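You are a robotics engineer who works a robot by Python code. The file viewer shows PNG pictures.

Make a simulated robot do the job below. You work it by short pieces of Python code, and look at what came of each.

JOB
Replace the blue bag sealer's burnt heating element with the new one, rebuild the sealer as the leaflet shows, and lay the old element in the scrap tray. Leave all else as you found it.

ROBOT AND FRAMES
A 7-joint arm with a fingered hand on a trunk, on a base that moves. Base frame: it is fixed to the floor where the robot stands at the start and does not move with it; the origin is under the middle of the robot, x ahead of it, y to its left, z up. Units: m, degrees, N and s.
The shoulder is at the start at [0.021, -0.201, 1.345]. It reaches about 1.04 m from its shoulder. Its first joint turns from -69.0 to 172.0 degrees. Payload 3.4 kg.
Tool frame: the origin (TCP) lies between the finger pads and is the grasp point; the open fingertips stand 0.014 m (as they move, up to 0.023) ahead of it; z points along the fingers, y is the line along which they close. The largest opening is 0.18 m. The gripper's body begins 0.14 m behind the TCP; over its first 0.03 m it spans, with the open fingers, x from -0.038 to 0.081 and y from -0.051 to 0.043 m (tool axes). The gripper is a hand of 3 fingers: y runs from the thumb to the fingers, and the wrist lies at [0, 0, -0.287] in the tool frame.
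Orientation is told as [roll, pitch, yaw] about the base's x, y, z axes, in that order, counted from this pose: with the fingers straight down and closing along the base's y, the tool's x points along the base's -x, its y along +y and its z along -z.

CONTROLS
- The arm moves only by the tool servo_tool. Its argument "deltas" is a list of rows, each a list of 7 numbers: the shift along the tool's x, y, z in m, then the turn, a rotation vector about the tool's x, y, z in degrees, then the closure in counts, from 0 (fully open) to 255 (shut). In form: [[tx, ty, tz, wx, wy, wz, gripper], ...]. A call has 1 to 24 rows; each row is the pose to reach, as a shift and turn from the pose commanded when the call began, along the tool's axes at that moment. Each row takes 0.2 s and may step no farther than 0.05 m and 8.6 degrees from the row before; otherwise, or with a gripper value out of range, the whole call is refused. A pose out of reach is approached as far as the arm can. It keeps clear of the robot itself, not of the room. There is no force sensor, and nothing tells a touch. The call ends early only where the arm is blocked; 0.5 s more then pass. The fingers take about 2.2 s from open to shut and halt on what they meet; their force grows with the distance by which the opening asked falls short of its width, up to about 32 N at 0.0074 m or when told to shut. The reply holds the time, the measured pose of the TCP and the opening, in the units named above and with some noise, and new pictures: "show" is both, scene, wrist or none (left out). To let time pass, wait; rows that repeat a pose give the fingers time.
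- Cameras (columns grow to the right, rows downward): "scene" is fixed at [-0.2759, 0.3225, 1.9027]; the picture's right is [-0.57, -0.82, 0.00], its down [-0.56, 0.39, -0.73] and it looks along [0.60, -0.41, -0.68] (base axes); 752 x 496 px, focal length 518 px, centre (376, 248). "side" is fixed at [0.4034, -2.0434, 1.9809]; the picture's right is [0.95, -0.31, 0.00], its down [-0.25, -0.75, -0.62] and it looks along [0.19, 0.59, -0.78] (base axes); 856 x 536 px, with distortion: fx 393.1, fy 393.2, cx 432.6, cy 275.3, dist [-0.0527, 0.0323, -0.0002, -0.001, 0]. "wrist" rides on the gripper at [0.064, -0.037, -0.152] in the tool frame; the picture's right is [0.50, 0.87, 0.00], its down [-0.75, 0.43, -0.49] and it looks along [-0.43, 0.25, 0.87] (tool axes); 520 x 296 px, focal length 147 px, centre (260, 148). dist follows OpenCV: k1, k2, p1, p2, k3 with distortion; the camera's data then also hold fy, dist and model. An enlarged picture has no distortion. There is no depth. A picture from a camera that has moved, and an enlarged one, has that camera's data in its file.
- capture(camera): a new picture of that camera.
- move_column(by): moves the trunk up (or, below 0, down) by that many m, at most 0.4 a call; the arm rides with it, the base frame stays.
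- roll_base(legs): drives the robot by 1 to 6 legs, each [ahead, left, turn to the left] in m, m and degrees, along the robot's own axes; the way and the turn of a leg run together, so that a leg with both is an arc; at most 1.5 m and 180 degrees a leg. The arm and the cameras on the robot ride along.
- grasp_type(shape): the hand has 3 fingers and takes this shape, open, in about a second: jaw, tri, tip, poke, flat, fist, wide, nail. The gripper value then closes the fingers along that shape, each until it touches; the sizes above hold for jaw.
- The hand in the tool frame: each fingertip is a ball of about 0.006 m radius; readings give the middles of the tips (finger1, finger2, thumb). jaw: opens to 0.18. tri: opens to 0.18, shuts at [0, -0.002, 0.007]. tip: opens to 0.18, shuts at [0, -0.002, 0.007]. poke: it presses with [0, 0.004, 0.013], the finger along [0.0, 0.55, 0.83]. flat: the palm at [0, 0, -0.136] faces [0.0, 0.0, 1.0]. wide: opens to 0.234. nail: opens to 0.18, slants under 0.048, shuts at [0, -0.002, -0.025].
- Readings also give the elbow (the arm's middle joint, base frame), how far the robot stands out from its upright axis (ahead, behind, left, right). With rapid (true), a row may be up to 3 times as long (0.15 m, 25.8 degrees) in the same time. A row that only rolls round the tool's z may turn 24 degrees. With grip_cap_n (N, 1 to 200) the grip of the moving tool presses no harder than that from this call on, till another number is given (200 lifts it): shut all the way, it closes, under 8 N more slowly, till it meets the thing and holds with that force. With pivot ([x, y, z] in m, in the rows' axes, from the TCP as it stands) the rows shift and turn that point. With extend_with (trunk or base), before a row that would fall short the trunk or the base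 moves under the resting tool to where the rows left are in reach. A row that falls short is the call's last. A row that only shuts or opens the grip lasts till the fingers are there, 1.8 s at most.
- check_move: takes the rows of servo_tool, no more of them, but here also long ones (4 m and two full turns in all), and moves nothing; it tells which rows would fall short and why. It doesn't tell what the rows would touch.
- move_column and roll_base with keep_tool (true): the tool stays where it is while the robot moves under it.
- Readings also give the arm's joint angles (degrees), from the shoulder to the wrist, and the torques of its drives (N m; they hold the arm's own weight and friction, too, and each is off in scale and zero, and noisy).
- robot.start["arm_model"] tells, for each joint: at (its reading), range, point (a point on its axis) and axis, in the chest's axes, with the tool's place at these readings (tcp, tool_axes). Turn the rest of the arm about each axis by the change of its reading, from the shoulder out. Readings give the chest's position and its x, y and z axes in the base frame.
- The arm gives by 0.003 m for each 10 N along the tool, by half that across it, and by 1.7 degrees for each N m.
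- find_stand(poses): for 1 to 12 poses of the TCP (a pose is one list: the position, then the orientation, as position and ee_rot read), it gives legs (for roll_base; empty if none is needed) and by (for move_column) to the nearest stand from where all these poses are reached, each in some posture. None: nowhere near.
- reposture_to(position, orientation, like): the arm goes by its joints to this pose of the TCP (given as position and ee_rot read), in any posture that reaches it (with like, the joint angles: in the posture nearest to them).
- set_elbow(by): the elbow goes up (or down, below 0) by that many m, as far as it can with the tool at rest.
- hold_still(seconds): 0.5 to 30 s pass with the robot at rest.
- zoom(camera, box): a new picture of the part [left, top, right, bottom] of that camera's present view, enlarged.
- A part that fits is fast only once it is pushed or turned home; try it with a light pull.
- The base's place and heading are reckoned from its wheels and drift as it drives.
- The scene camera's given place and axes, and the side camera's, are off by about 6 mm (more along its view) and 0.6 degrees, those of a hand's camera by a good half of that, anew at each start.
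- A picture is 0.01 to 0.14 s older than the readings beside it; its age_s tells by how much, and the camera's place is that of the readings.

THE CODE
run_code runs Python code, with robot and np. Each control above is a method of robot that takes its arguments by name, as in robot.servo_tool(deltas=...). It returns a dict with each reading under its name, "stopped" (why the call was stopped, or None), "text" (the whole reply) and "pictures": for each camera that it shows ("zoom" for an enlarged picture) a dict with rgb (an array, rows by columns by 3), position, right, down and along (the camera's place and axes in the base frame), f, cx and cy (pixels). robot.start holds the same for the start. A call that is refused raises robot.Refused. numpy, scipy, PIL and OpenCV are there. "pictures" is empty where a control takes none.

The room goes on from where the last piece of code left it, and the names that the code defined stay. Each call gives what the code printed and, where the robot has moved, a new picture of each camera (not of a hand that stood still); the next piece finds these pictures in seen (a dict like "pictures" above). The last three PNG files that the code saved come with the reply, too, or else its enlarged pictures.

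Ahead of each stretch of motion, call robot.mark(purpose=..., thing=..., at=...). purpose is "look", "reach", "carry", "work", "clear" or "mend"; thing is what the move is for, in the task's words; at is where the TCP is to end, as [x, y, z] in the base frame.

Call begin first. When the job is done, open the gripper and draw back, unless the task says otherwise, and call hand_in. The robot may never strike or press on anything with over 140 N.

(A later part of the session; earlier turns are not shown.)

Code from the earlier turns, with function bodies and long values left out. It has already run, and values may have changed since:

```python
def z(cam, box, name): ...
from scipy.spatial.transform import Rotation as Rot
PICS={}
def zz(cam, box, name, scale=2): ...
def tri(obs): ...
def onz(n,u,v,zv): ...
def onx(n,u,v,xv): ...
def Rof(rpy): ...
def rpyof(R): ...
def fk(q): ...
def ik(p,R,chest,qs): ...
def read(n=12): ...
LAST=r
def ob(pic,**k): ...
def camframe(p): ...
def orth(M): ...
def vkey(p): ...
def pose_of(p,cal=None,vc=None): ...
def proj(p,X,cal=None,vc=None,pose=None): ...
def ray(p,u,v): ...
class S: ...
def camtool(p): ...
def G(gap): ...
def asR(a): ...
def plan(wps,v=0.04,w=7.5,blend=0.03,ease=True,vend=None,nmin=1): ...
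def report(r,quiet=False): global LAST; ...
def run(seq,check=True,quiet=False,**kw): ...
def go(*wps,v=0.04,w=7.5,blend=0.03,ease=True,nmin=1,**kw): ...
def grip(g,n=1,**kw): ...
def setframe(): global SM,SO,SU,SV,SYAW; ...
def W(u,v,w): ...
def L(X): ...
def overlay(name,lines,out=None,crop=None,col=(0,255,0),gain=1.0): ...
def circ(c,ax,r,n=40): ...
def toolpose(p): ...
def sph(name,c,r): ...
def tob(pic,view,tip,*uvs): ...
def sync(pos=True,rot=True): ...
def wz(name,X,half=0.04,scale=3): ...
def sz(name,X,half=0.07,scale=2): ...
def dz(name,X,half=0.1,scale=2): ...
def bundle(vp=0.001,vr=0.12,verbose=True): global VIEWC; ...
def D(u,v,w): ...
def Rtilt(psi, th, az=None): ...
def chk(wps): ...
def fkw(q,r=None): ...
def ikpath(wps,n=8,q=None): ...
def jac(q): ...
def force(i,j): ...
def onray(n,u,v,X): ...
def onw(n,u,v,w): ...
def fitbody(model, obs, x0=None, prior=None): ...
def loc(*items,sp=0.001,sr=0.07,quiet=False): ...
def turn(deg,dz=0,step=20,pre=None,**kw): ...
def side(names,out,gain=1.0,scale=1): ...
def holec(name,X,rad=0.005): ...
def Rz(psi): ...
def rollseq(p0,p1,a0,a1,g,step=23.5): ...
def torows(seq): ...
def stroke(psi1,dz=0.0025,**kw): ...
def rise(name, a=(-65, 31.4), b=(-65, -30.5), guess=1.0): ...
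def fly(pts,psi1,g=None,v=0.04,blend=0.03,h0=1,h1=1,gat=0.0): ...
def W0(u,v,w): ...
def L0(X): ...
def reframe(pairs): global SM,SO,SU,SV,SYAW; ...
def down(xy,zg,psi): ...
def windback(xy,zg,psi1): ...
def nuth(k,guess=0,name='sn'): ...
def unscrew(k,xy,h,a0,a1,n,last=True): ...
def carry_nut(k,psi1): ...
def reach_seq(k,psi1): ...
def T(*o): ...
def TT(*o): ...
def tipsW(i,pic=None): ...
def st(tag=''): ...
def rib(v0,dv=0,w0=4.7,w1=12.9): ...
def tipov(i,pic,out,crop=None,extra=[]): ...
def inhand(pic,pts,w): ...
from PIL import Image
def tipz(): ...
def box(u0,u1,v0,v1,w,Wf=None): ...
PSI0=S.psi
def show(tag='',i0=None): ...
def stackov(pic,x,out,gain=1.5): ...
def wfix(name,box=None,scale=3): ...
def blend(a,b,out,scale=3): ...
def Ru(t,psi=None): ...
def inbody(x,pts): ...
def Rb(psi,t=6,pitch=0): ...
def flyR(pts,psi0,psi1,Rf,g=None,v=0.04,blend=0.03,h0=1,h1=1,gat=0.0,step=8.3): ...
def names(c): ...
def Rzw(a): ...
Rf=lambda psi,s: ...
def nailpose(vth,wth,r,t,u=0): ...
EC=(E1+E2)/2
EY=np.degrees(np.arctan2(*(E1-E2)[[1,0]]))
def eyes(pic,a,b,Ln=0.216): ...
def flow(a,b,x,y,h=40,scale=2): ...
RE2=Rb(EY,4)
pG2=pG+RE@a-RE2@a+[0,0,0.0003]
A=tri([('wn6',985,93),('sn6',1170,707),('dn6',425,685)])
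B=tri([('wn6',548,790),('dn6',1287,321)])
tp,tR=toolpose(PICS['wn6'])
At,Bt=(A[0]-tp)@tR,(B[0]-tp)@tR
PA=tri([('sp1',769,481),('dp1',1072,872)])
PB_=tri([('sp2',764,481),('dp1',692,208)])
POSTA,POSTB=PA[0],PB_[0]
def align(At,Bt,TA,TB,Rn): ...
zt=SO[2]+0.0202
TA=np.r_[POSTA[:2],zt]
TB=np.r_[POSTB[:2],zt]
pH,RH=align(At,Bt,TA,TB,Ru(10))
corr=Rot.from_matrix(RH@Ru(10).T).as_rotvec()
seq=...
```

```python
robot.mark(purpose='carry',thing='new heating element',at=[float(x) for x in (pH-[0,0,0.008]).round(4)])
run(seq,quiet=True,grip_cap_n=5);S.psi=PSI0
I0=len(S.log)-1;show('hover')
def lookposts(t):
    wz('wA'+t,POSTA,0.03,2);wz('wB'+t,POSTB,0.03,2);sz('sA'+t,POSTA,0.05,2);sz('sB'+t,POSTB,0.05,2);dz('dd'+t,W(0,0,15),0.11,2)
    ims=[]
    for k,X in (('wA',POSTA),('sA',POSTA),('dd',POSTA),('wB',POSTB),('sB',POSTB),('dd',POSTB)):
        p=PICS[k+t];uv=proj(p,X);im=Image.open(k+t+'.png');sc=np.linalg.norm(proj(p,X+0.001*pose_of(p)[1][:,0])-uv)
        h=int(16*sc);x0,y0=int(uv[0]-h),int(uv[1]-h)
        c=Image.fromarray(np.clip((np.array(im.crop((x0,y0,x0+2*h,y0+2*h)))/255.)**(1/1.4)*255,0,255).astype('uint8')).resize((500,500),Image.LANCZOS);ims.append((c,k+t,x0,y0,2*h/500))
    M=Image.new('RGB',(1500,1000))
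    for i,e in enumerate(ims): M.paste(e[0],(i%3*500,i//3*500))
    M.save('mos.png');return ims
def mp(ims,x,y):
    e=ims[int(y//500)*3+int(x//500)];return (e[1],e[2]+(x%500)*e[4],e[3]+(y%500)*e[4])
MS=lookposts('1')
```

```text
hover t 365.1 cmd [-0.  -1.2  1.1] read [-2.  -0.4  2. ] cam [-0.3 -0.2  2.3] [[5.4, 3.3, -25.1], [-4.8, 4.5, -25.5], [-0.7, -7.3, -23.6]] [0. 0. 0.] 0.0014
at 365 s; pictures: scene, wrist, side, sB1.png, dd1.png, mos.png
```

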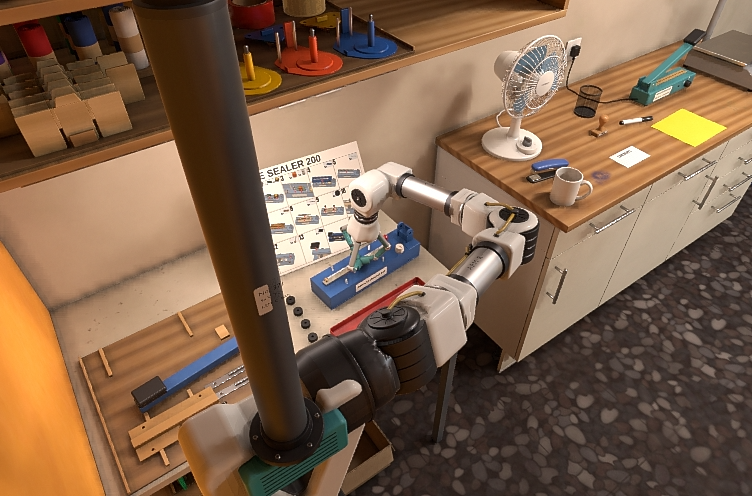

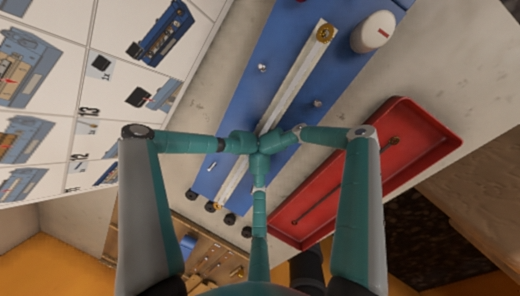

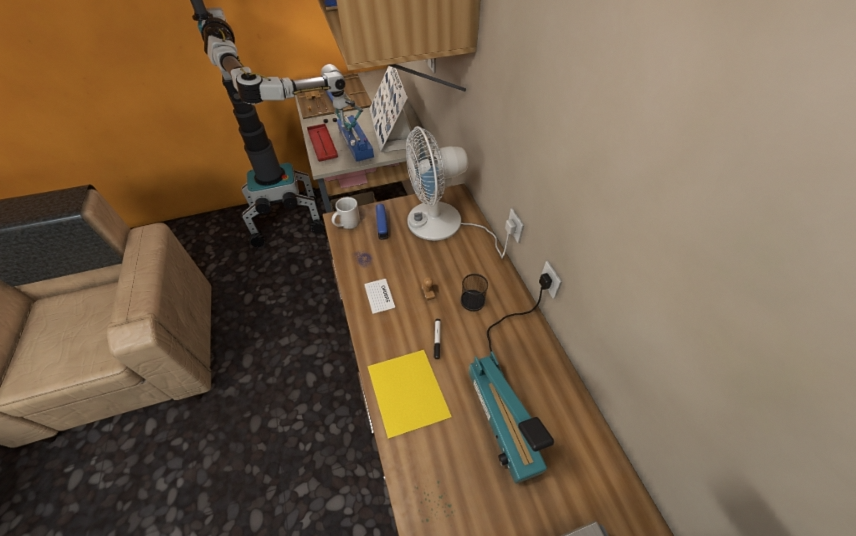

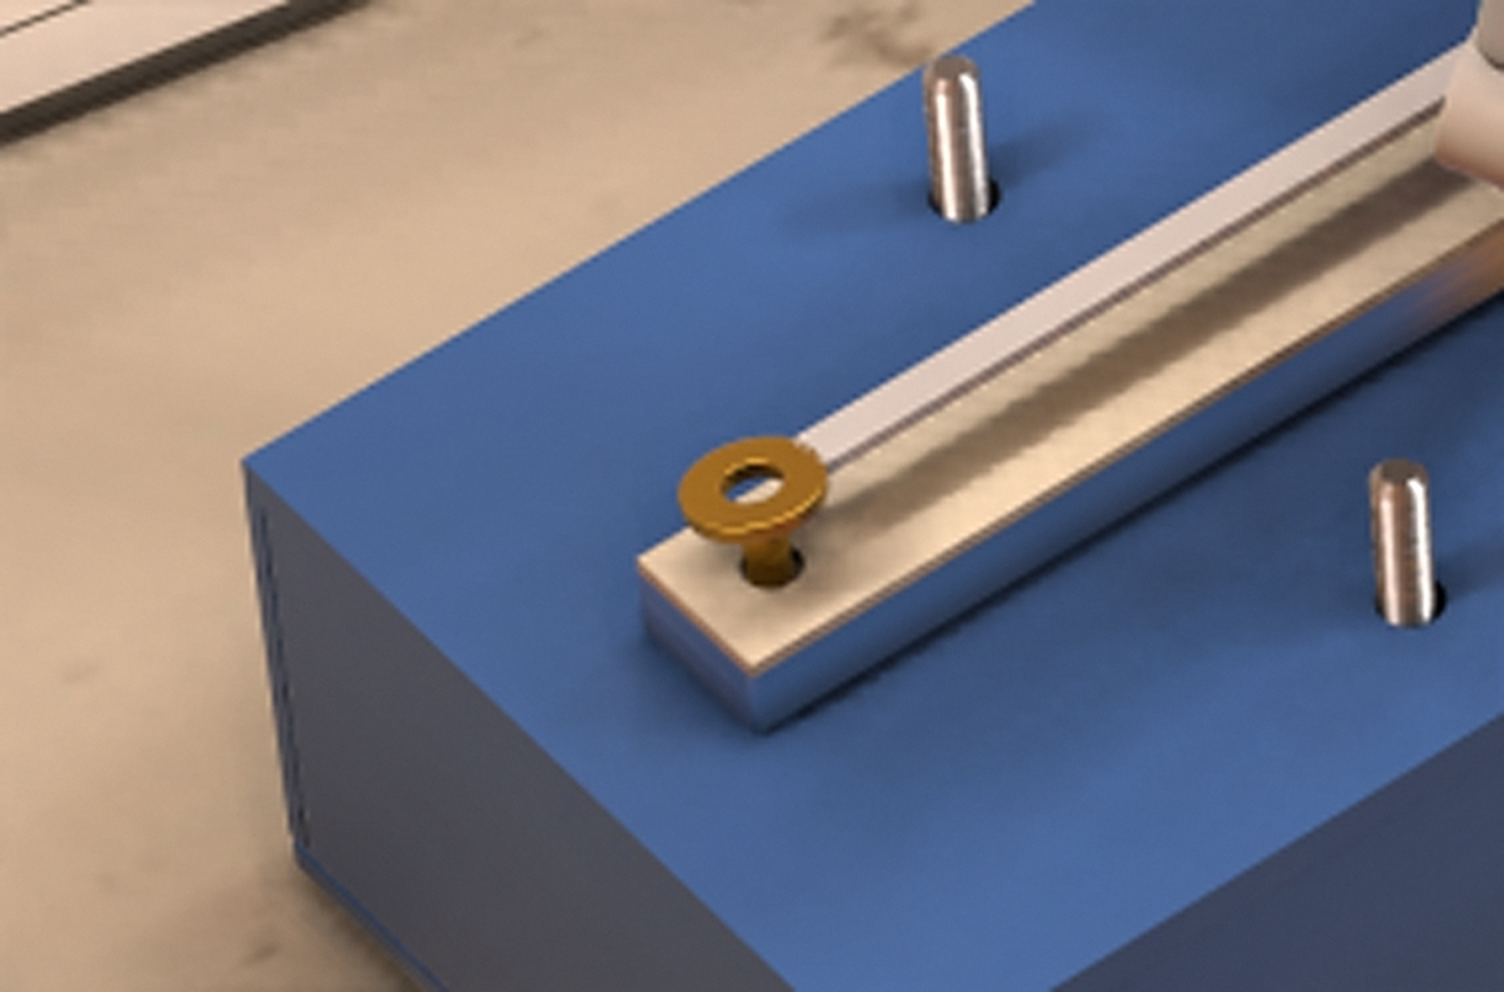

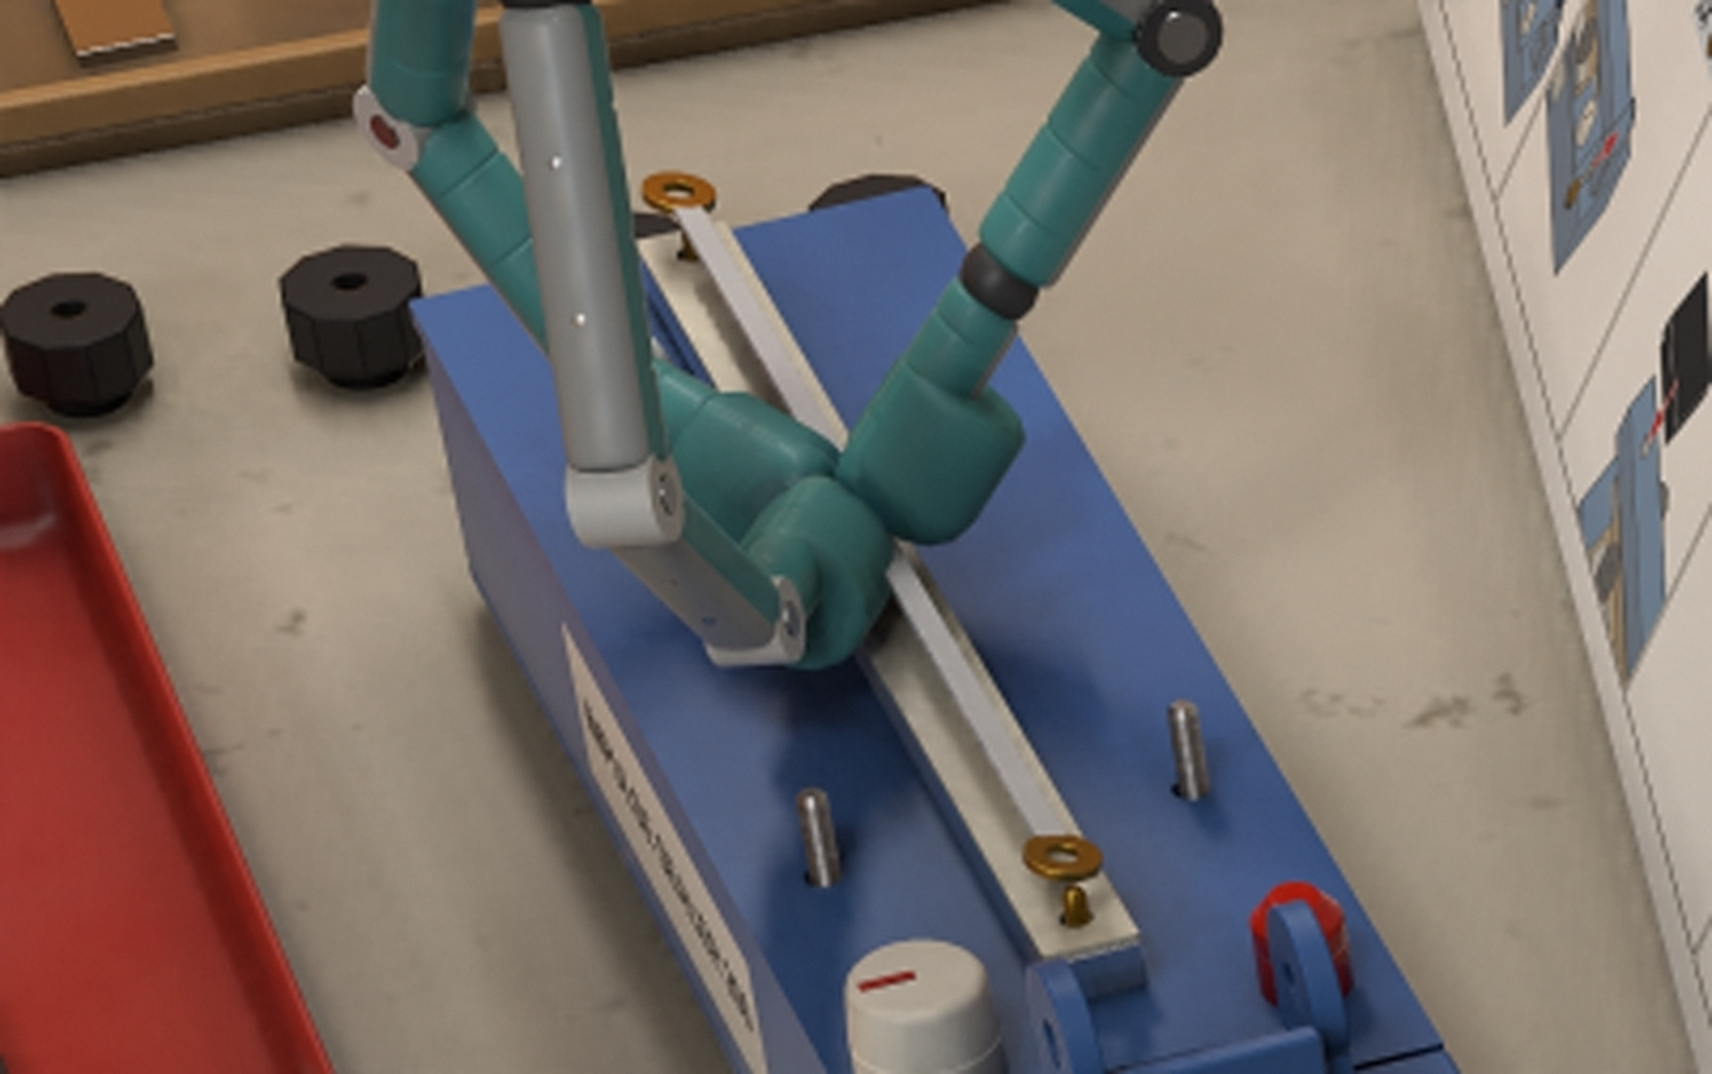

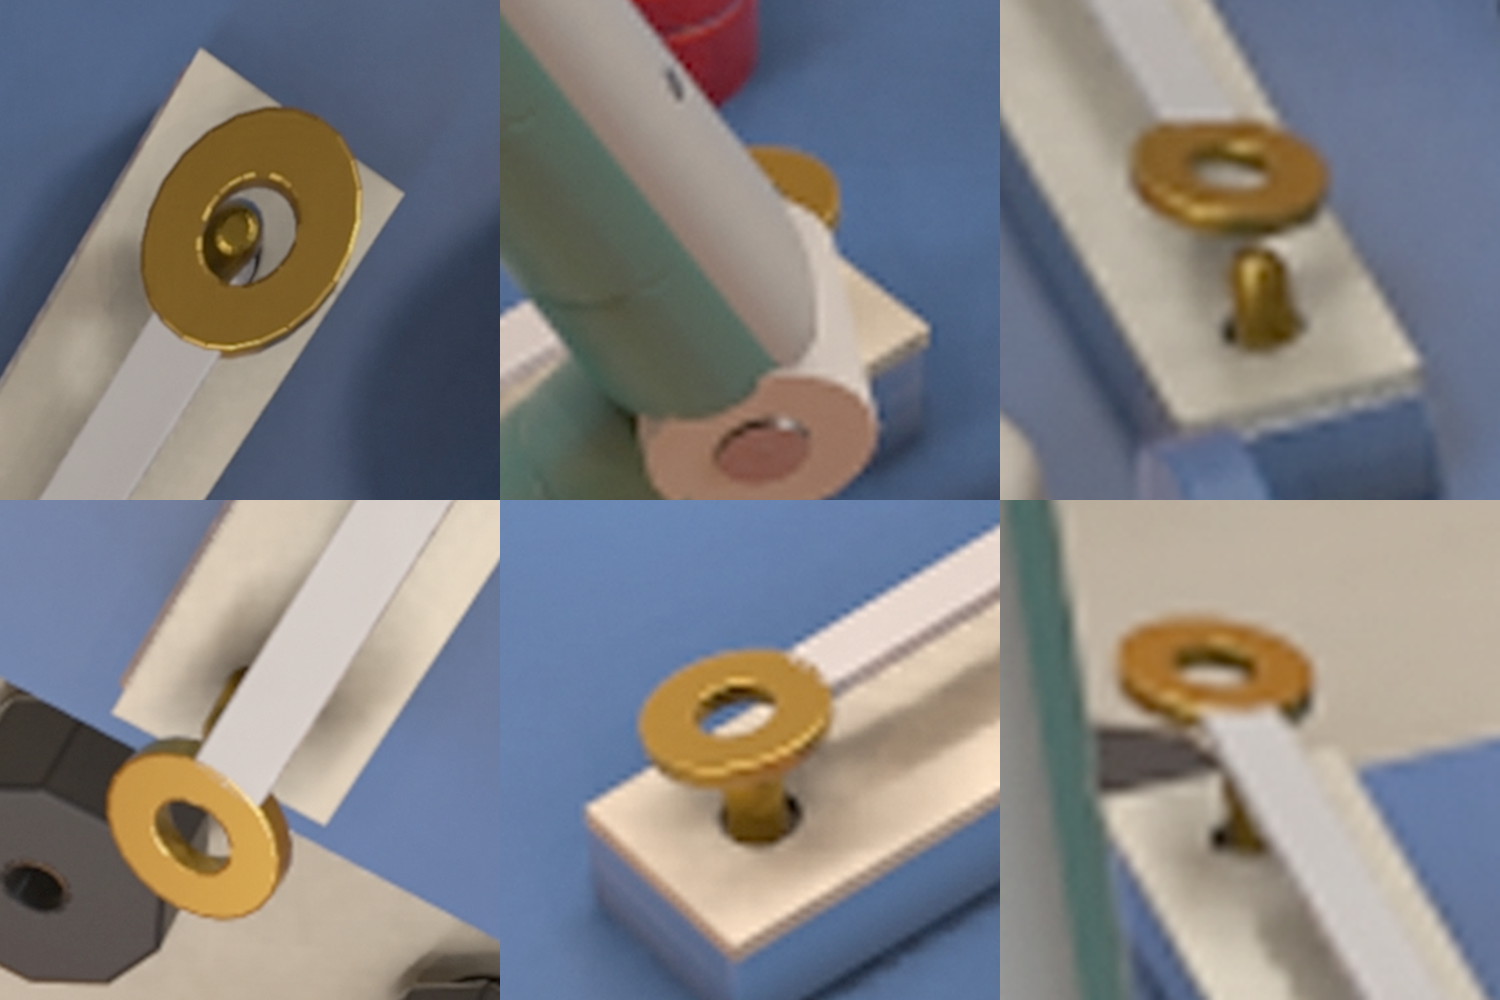

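```python
a=tri([mp(MS,251,230),mp(MS,1229,166)]);pa=tri([mp(MS,236,230),mp(MS,1257,256)])
b=tri([mp(MS,735,710),mp(MS,1214,666)]);b3=tri([mp(MS,735,710),mp(MS,1214,666),mp(MS,193,836)])
print('A',L(a[0]).round(2),a[1],'postA',L(pa[0]).round(2),pa[1],L(POSTA).round(2))
print('B',L(b[0]).round(2),b[1],L(b3[0]).round(2),'postB',L(POSTB).round(2))
for roll in (8,16):
    ax=np.cos(np.radians(roll))*np.array([0,0,1.])+np.sin(np.radians(roll))*SV
    overlay('sB1',[circ(b[0],ax,0.007),circ(b[0],ax,0.003)],'o%d'%roll,crop=(620,380,900,620))
M=Image.new('RGB',(1120,480))
for i,r in enumerate((8,16)): M.paste(Image.open('o%d.png'%r).resize((560,480),Image.LANCZOS),(560*i,0))
M.save('mos2.png')
```

```text
A [106.81   0.01  21.17] [0.0007156270008901206, 0.0007156270008902344] postA [108.06   0.5   15.37] [0.0006431153531343171, 0.0006431153531345151] [107.7   -0.32  15.64]
B [-109.42   -1.76   20.99] [0.00011042844535733632, 0.00011042844535745674] [-109.7    -1.17   21.04] postB [-107.96   -0.78   15.58]
at 365 s; pictures: o8.png, o16.png, mos2.png
```

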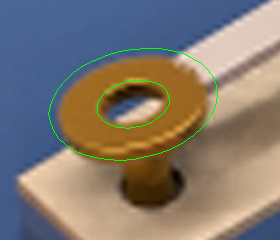

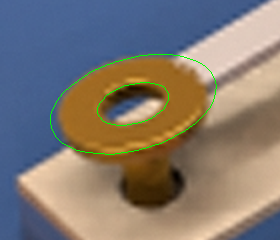

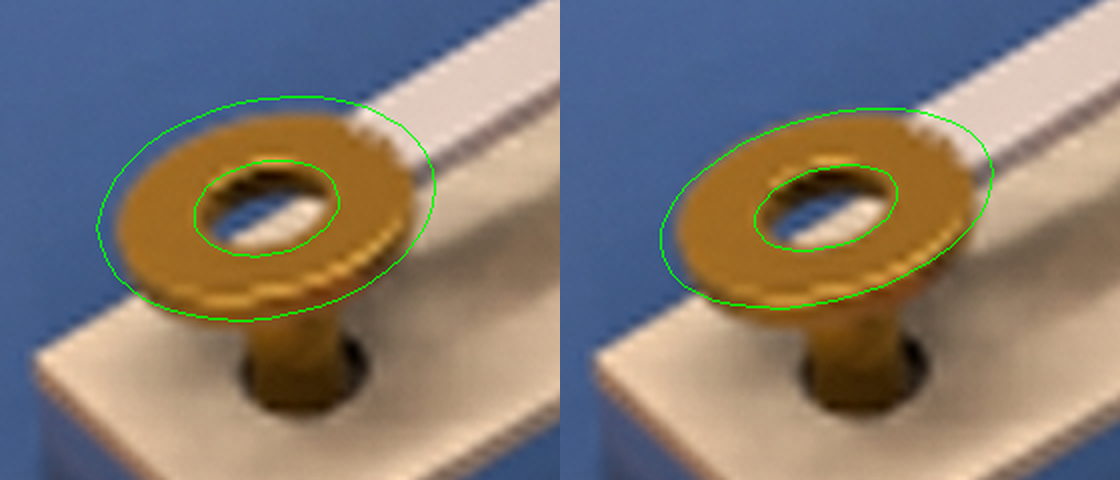

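```python
pH2=pH+D(1.35,0.65,-3.4)
run([(pH+D(0.9,0.45,-1.5),RH,255),(pH2,RH,255),(pH2,RH,255)],quiet=True,grip_cap_n=5)
show('low')
MS=lookposts('2')
```

```text
low t 365.8 cmd [ 1.3 -0.5 -2.3] read [-0.4 -0.5 -2.5] cam [ 2.5 -1.  -1.8] [[5.4, 3.3, -25.1], [-4.8, 4.5, -25.5], [-0.7, -7.3, -23.6]] [-0.3  1.1 -2. ] 0.0014
at 366 s; pictures: scene, wrist, side, sB2.png, dd2.png, mos.png
```

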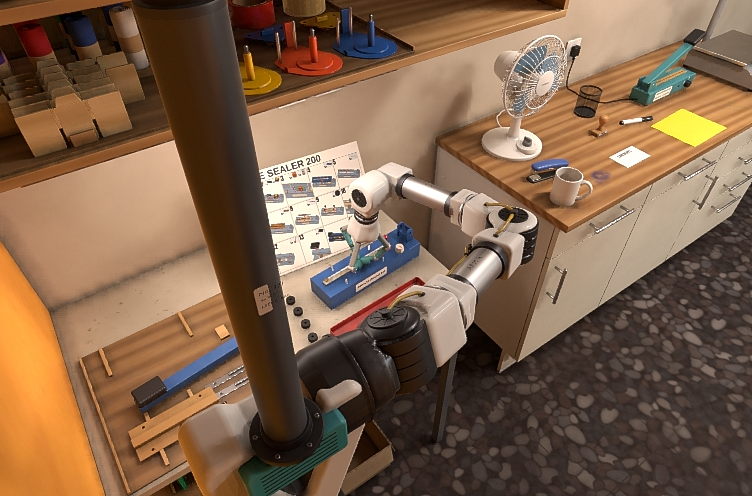

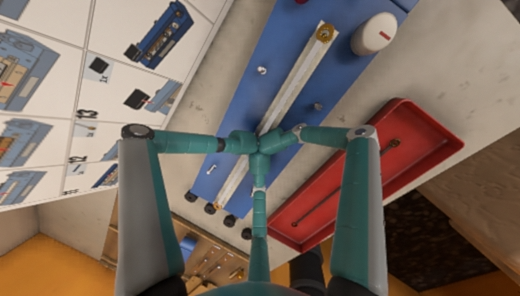

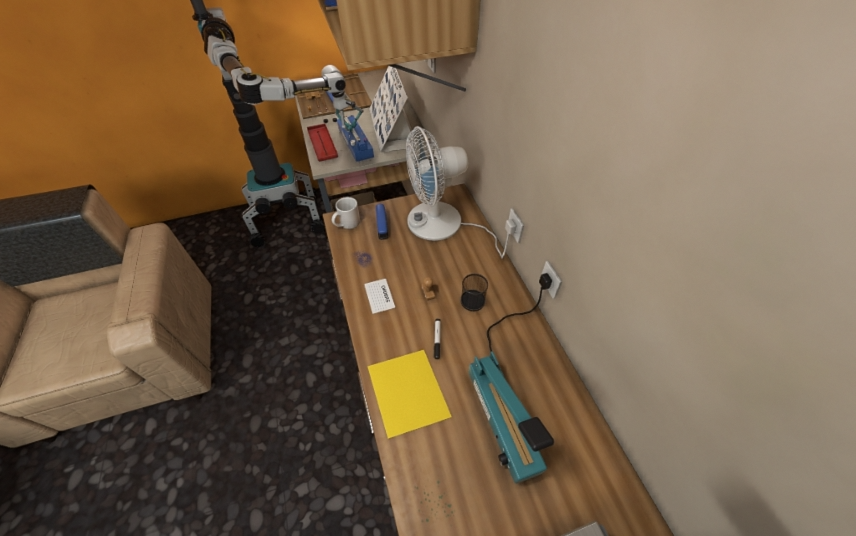

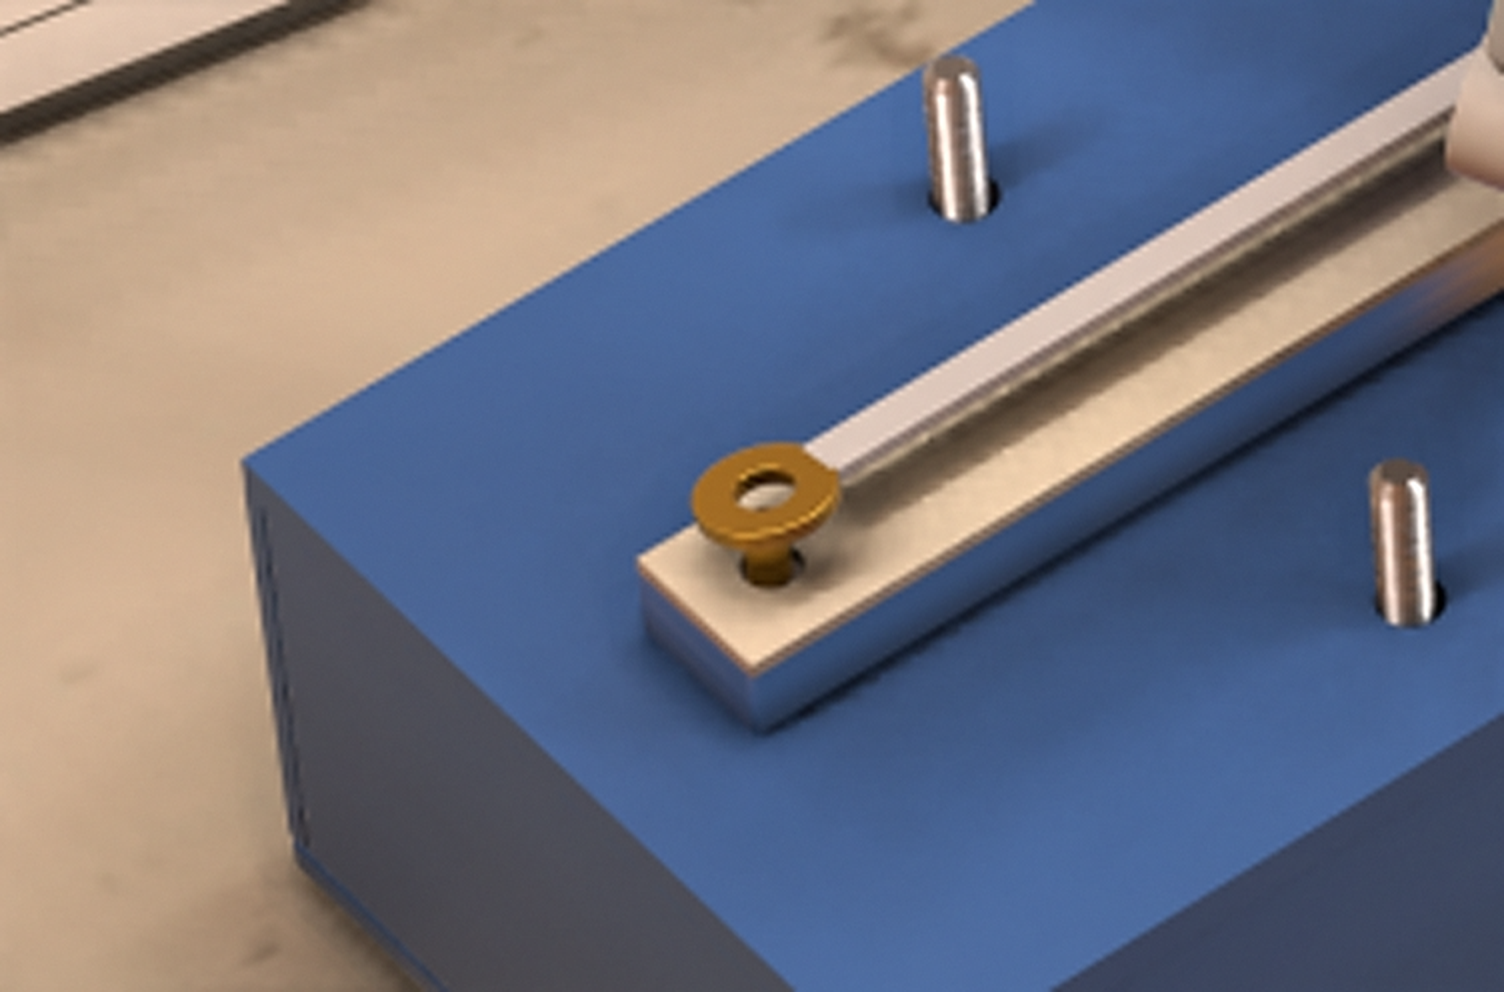

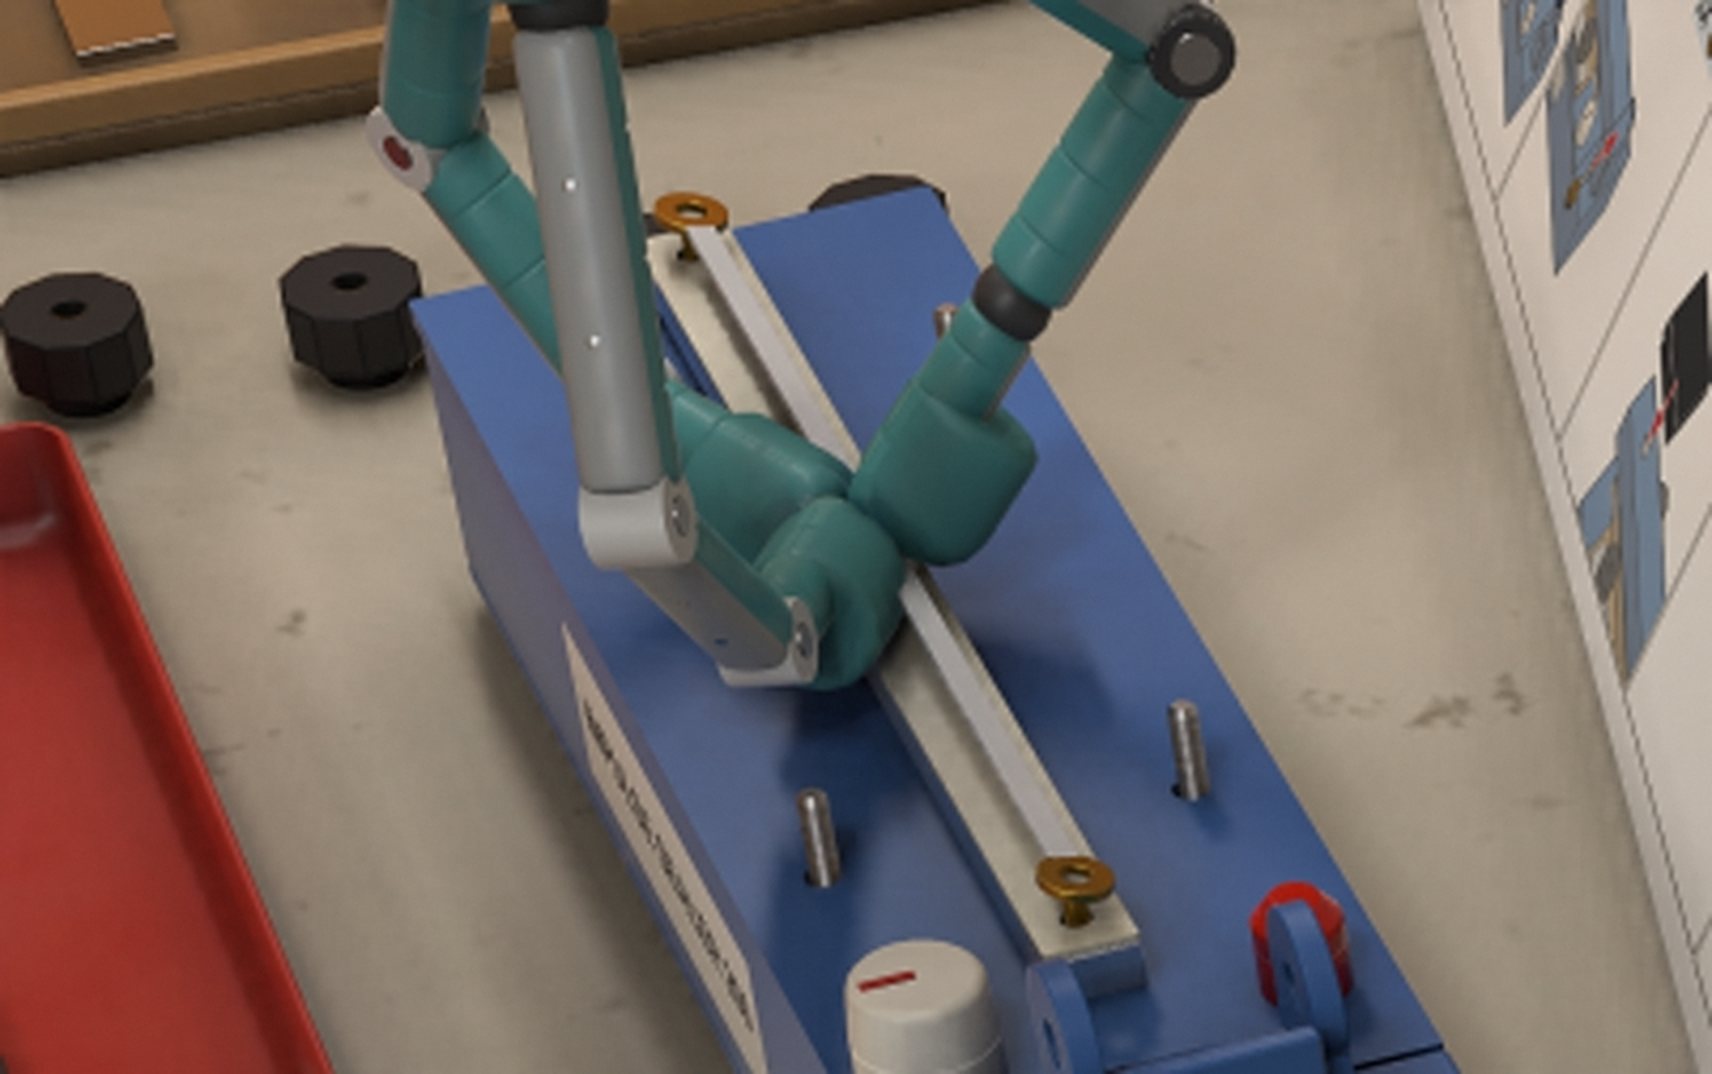

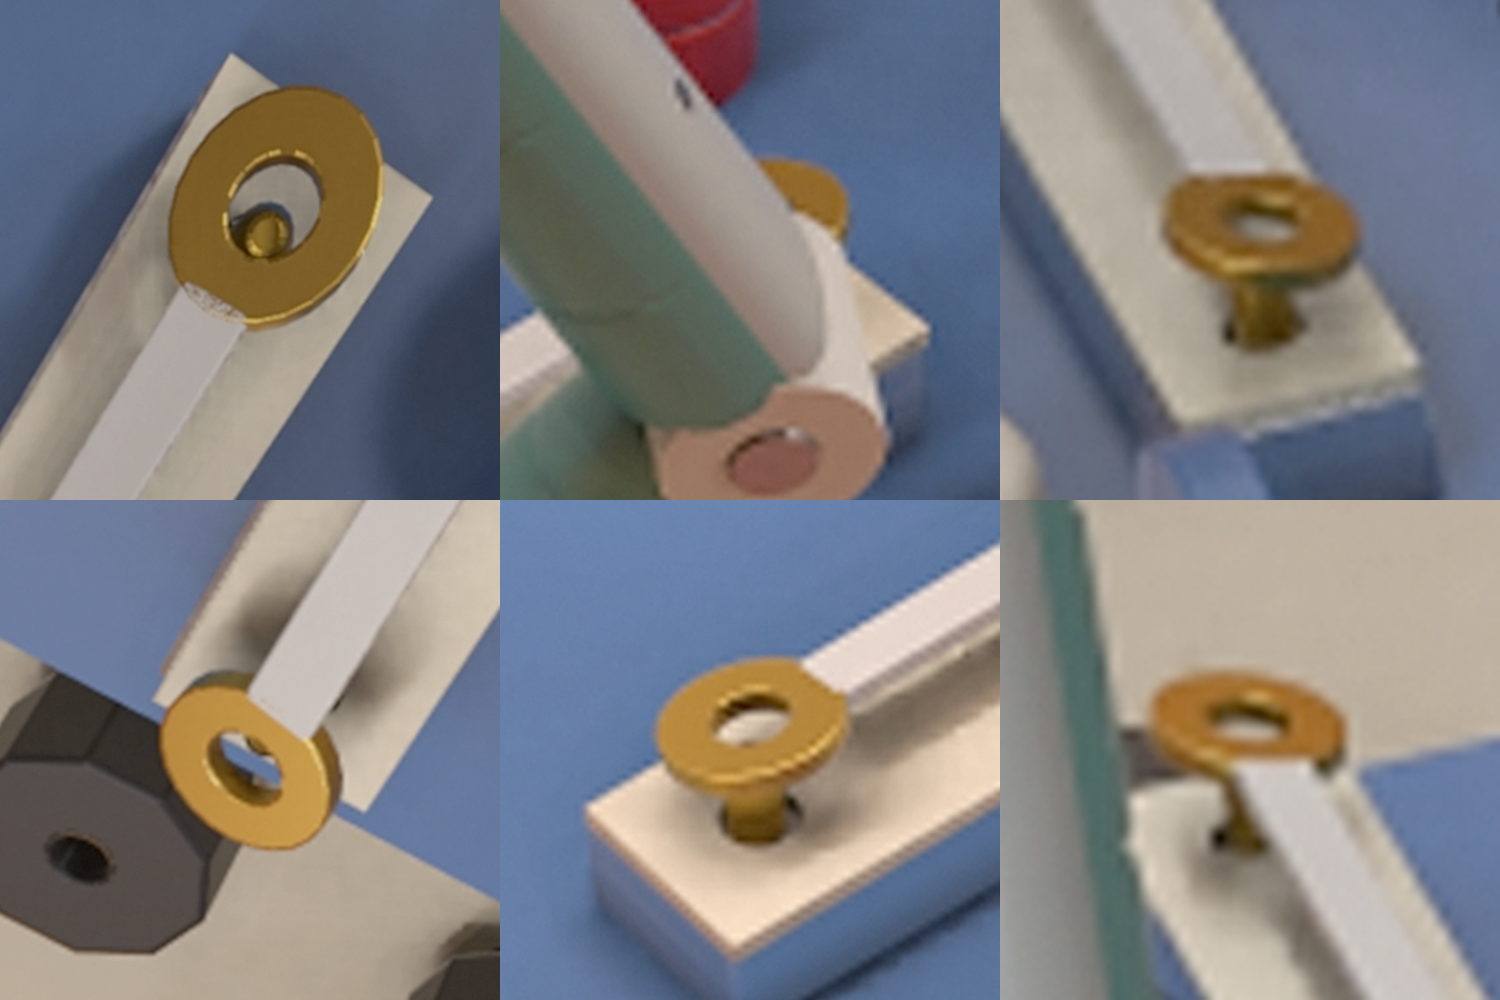

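```python
a=tri([mp(MS,276,206),mp(MS,1262,219)]);pa=tri([mp(MS,266,236),mp(MS,1257,256)])
b=tri([mp(MS,752,718),mp(MS,1248,718)])
print('A-post',(L(a[0])-L(pa[0])).round(2),'B-post',(L(b[0])-L(POSTB)).round(2))
```

```text
A-post [0.66 0.62 2.87] B-post [0.42 0.15 2.54]
at 366 s; pictures: none, as the robot has not moved
```

```python
pH3=pH2+D(-0.4,-0.3,0)
run([(pH3+D(0,0,w),RH,255) for w in (-0.8,-2.0,-3.4,-4.8,-6.0)],quiet=True,grip_cap_n=5)
show('on')
MS=lookposts('3')
```

```text
on t 367.0 cmd [ 0.9 -0.8 -8.3] read [-0.3  0.4 -8.9] cam [ 1.1 -0.9 -8.2] [[5.4, 3.3, -25.1], [-4.8, 4.5, -25.5], [-0.6, -7.4, -25.7]] [-0.7  0.9 -3.4] 0.0013
at 367 s; pictures: scene, wrist, side, sB3.png, dd3.png, mos.png
```

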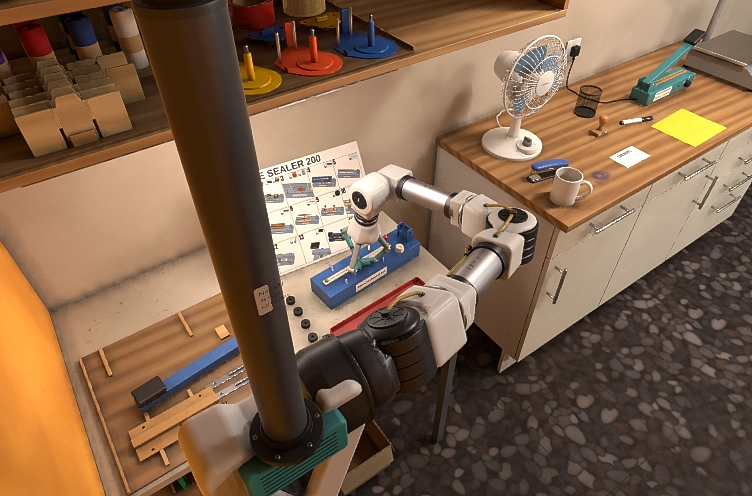

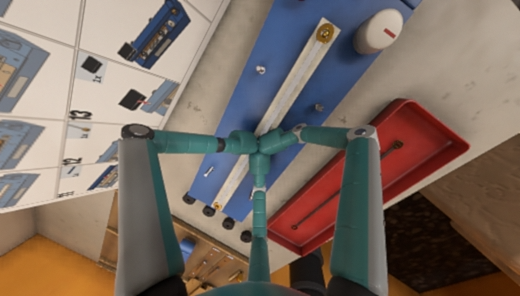

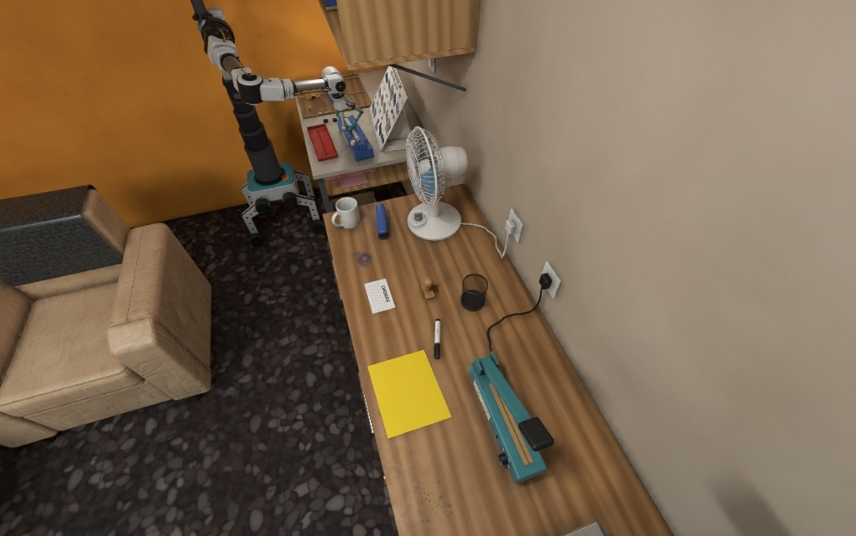

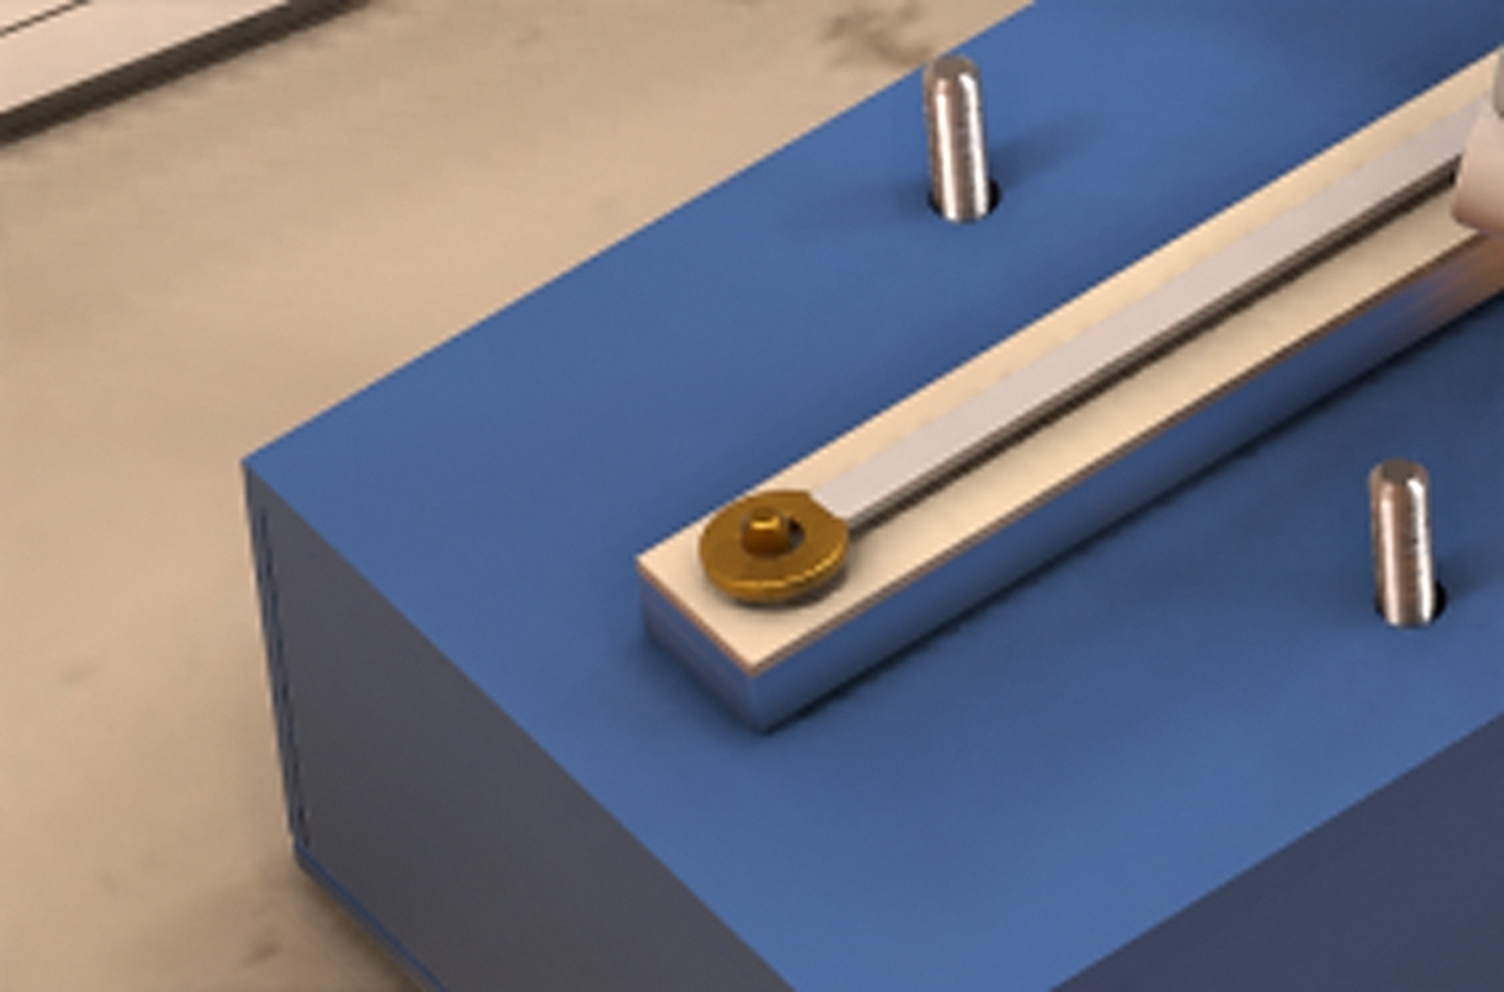

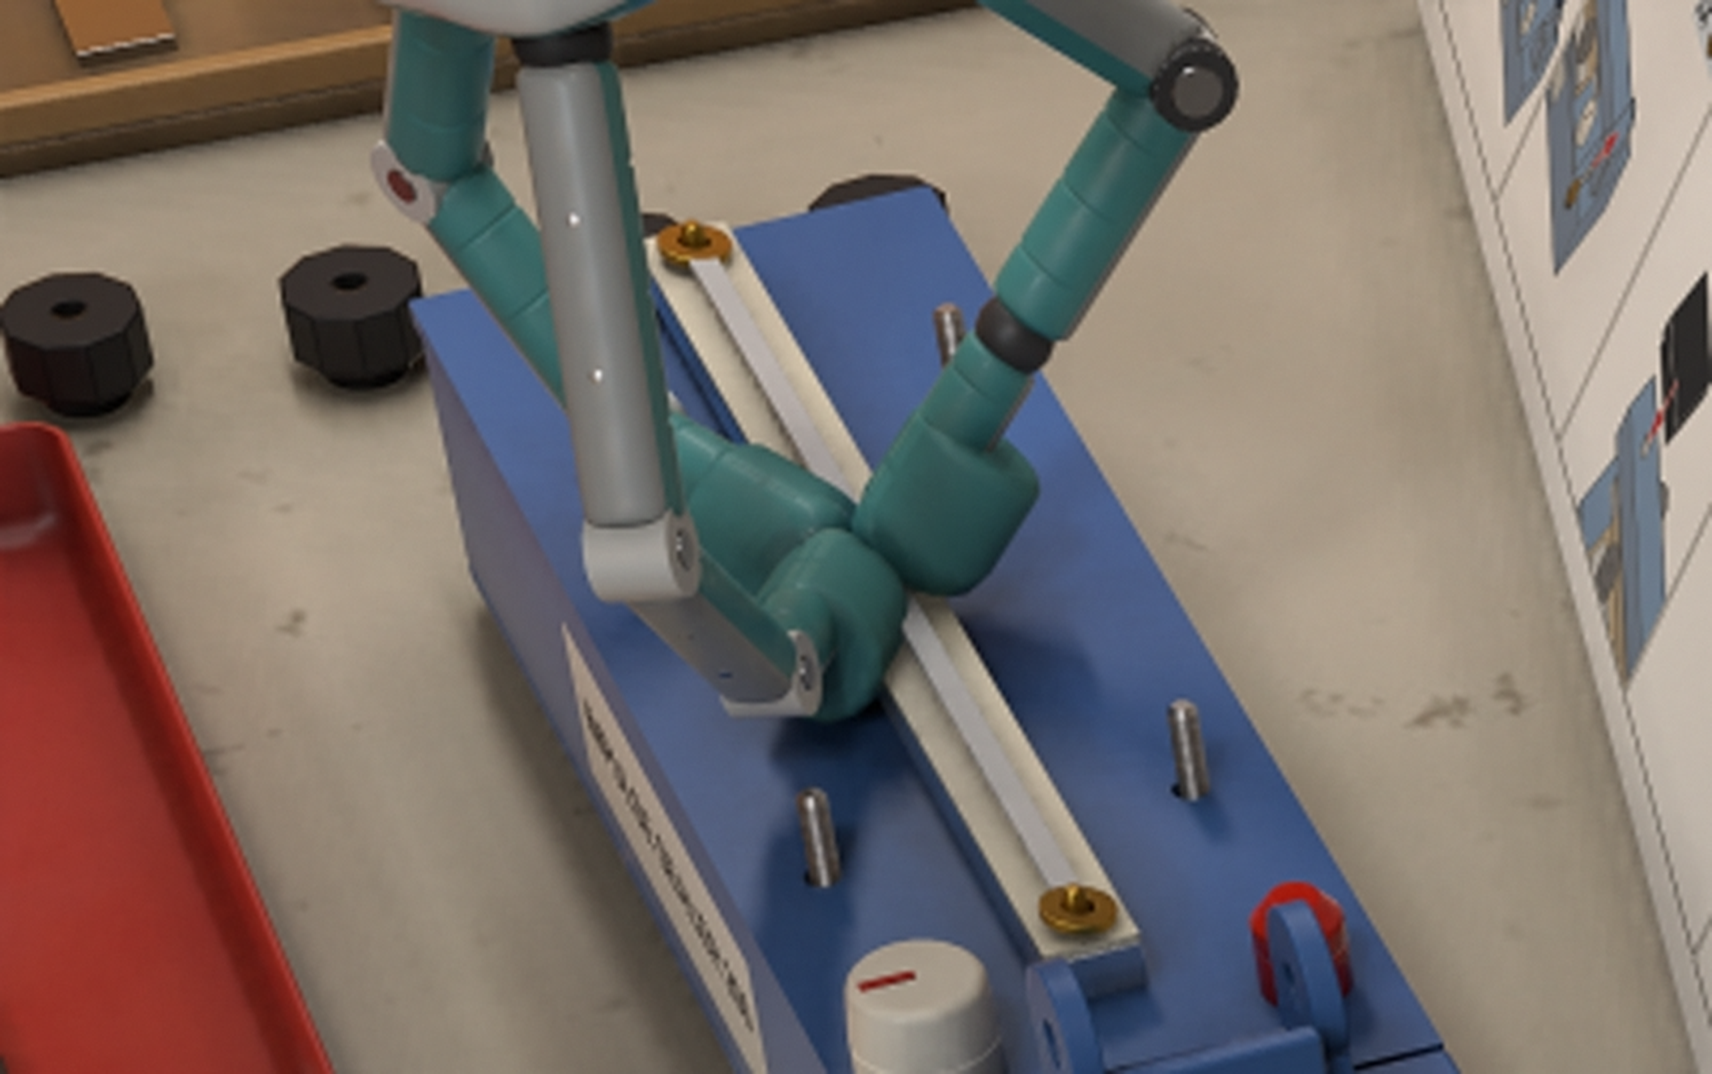

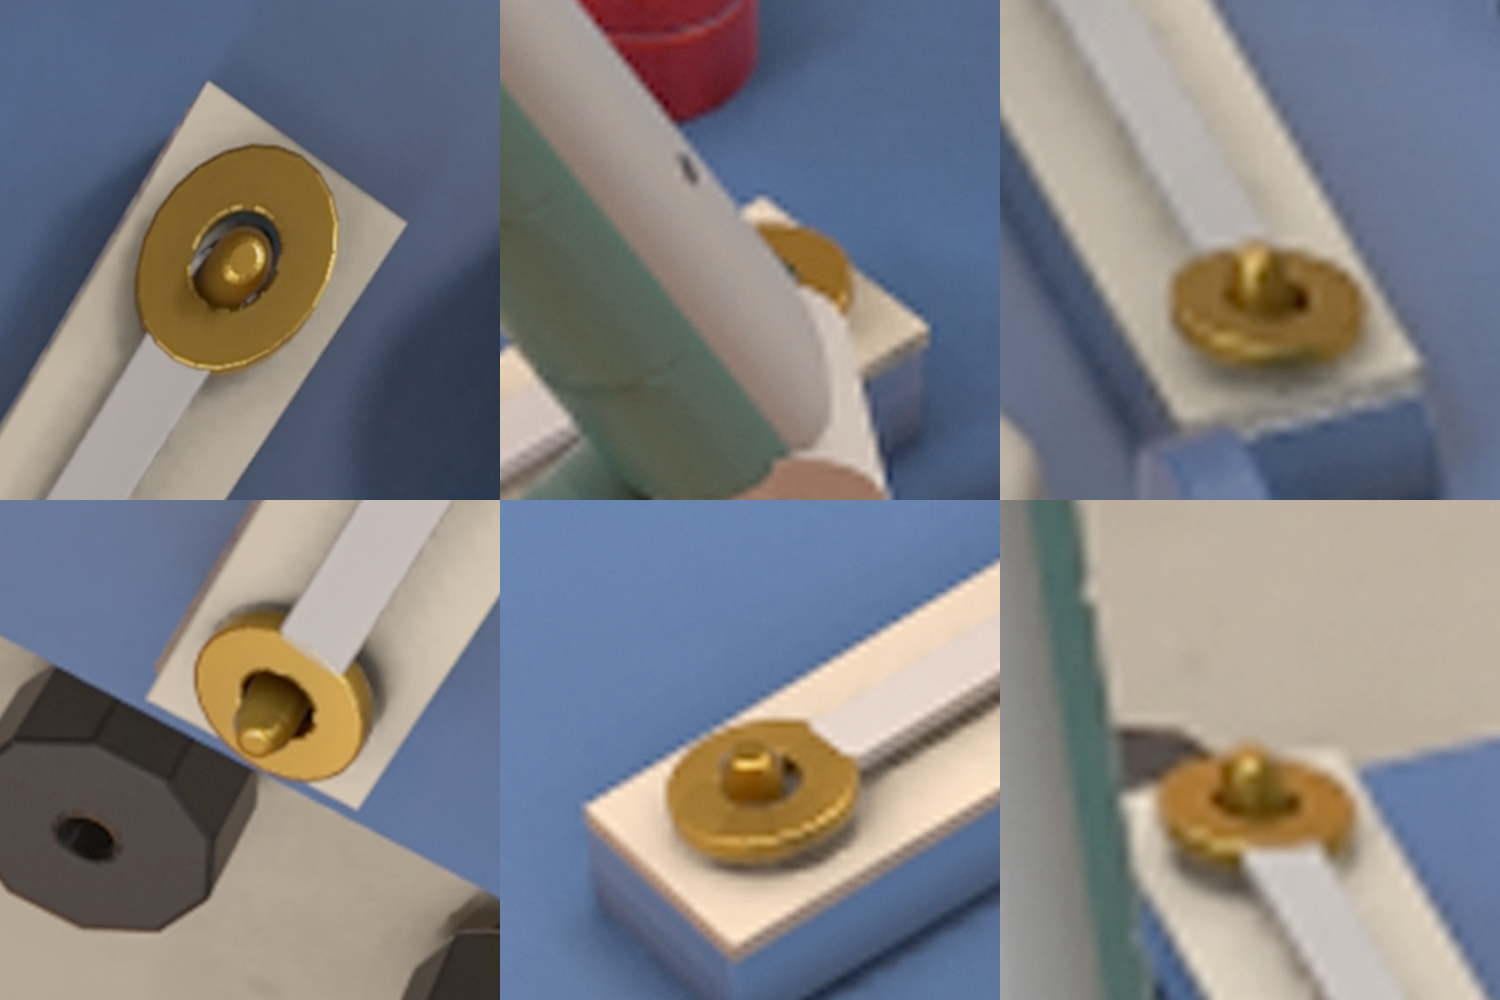

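```python
print(L(S.p).round(1),S.g,LAST['time_s'])
p=S.p.copy();g=G(0.013)
robot.mark(purpose='clear',thing='new heating element',at=[float(x) for x in W(-2,-3,52).round(4)])
seq=[(p,RH,g),(p+D(0,0,1.5),RH,g),(p+D(0,0,7),RH,g),(p+D(0,0,18),RH,g),(p+D(-2,-1,34),Ru(7),g),(W(-8,-4,46),Ru(4),G(0.03)),(W(-14,-6,54),Ru(2),G(0.05))]
run(seq,quiet=True,grip_cap_n=5);show('up')
dz('dd4',W(0,0,15),0.11,2);sz('ss4',W(0,0,12),0.125,2);zz('wrist',[150,10,400,230],'ww4',3)
```

```text
[ 0.9 -0.8 -8.3] 255 367.0
up t 369.4 cmd [-14.  -6.  54.] read [-15.6  -4.6  53.7] cam [-15.9  -6.4  54.1] [[26.9, 16.5, -22.6], [-26.0, 15.2, -22.6], [-0.2, -31.0, -22.6]] [-0.8  1.   0.2] 0.0499
at 369 s; pictures: scene, wrist, side, dd4.png, ss4.png, ww4.png
```

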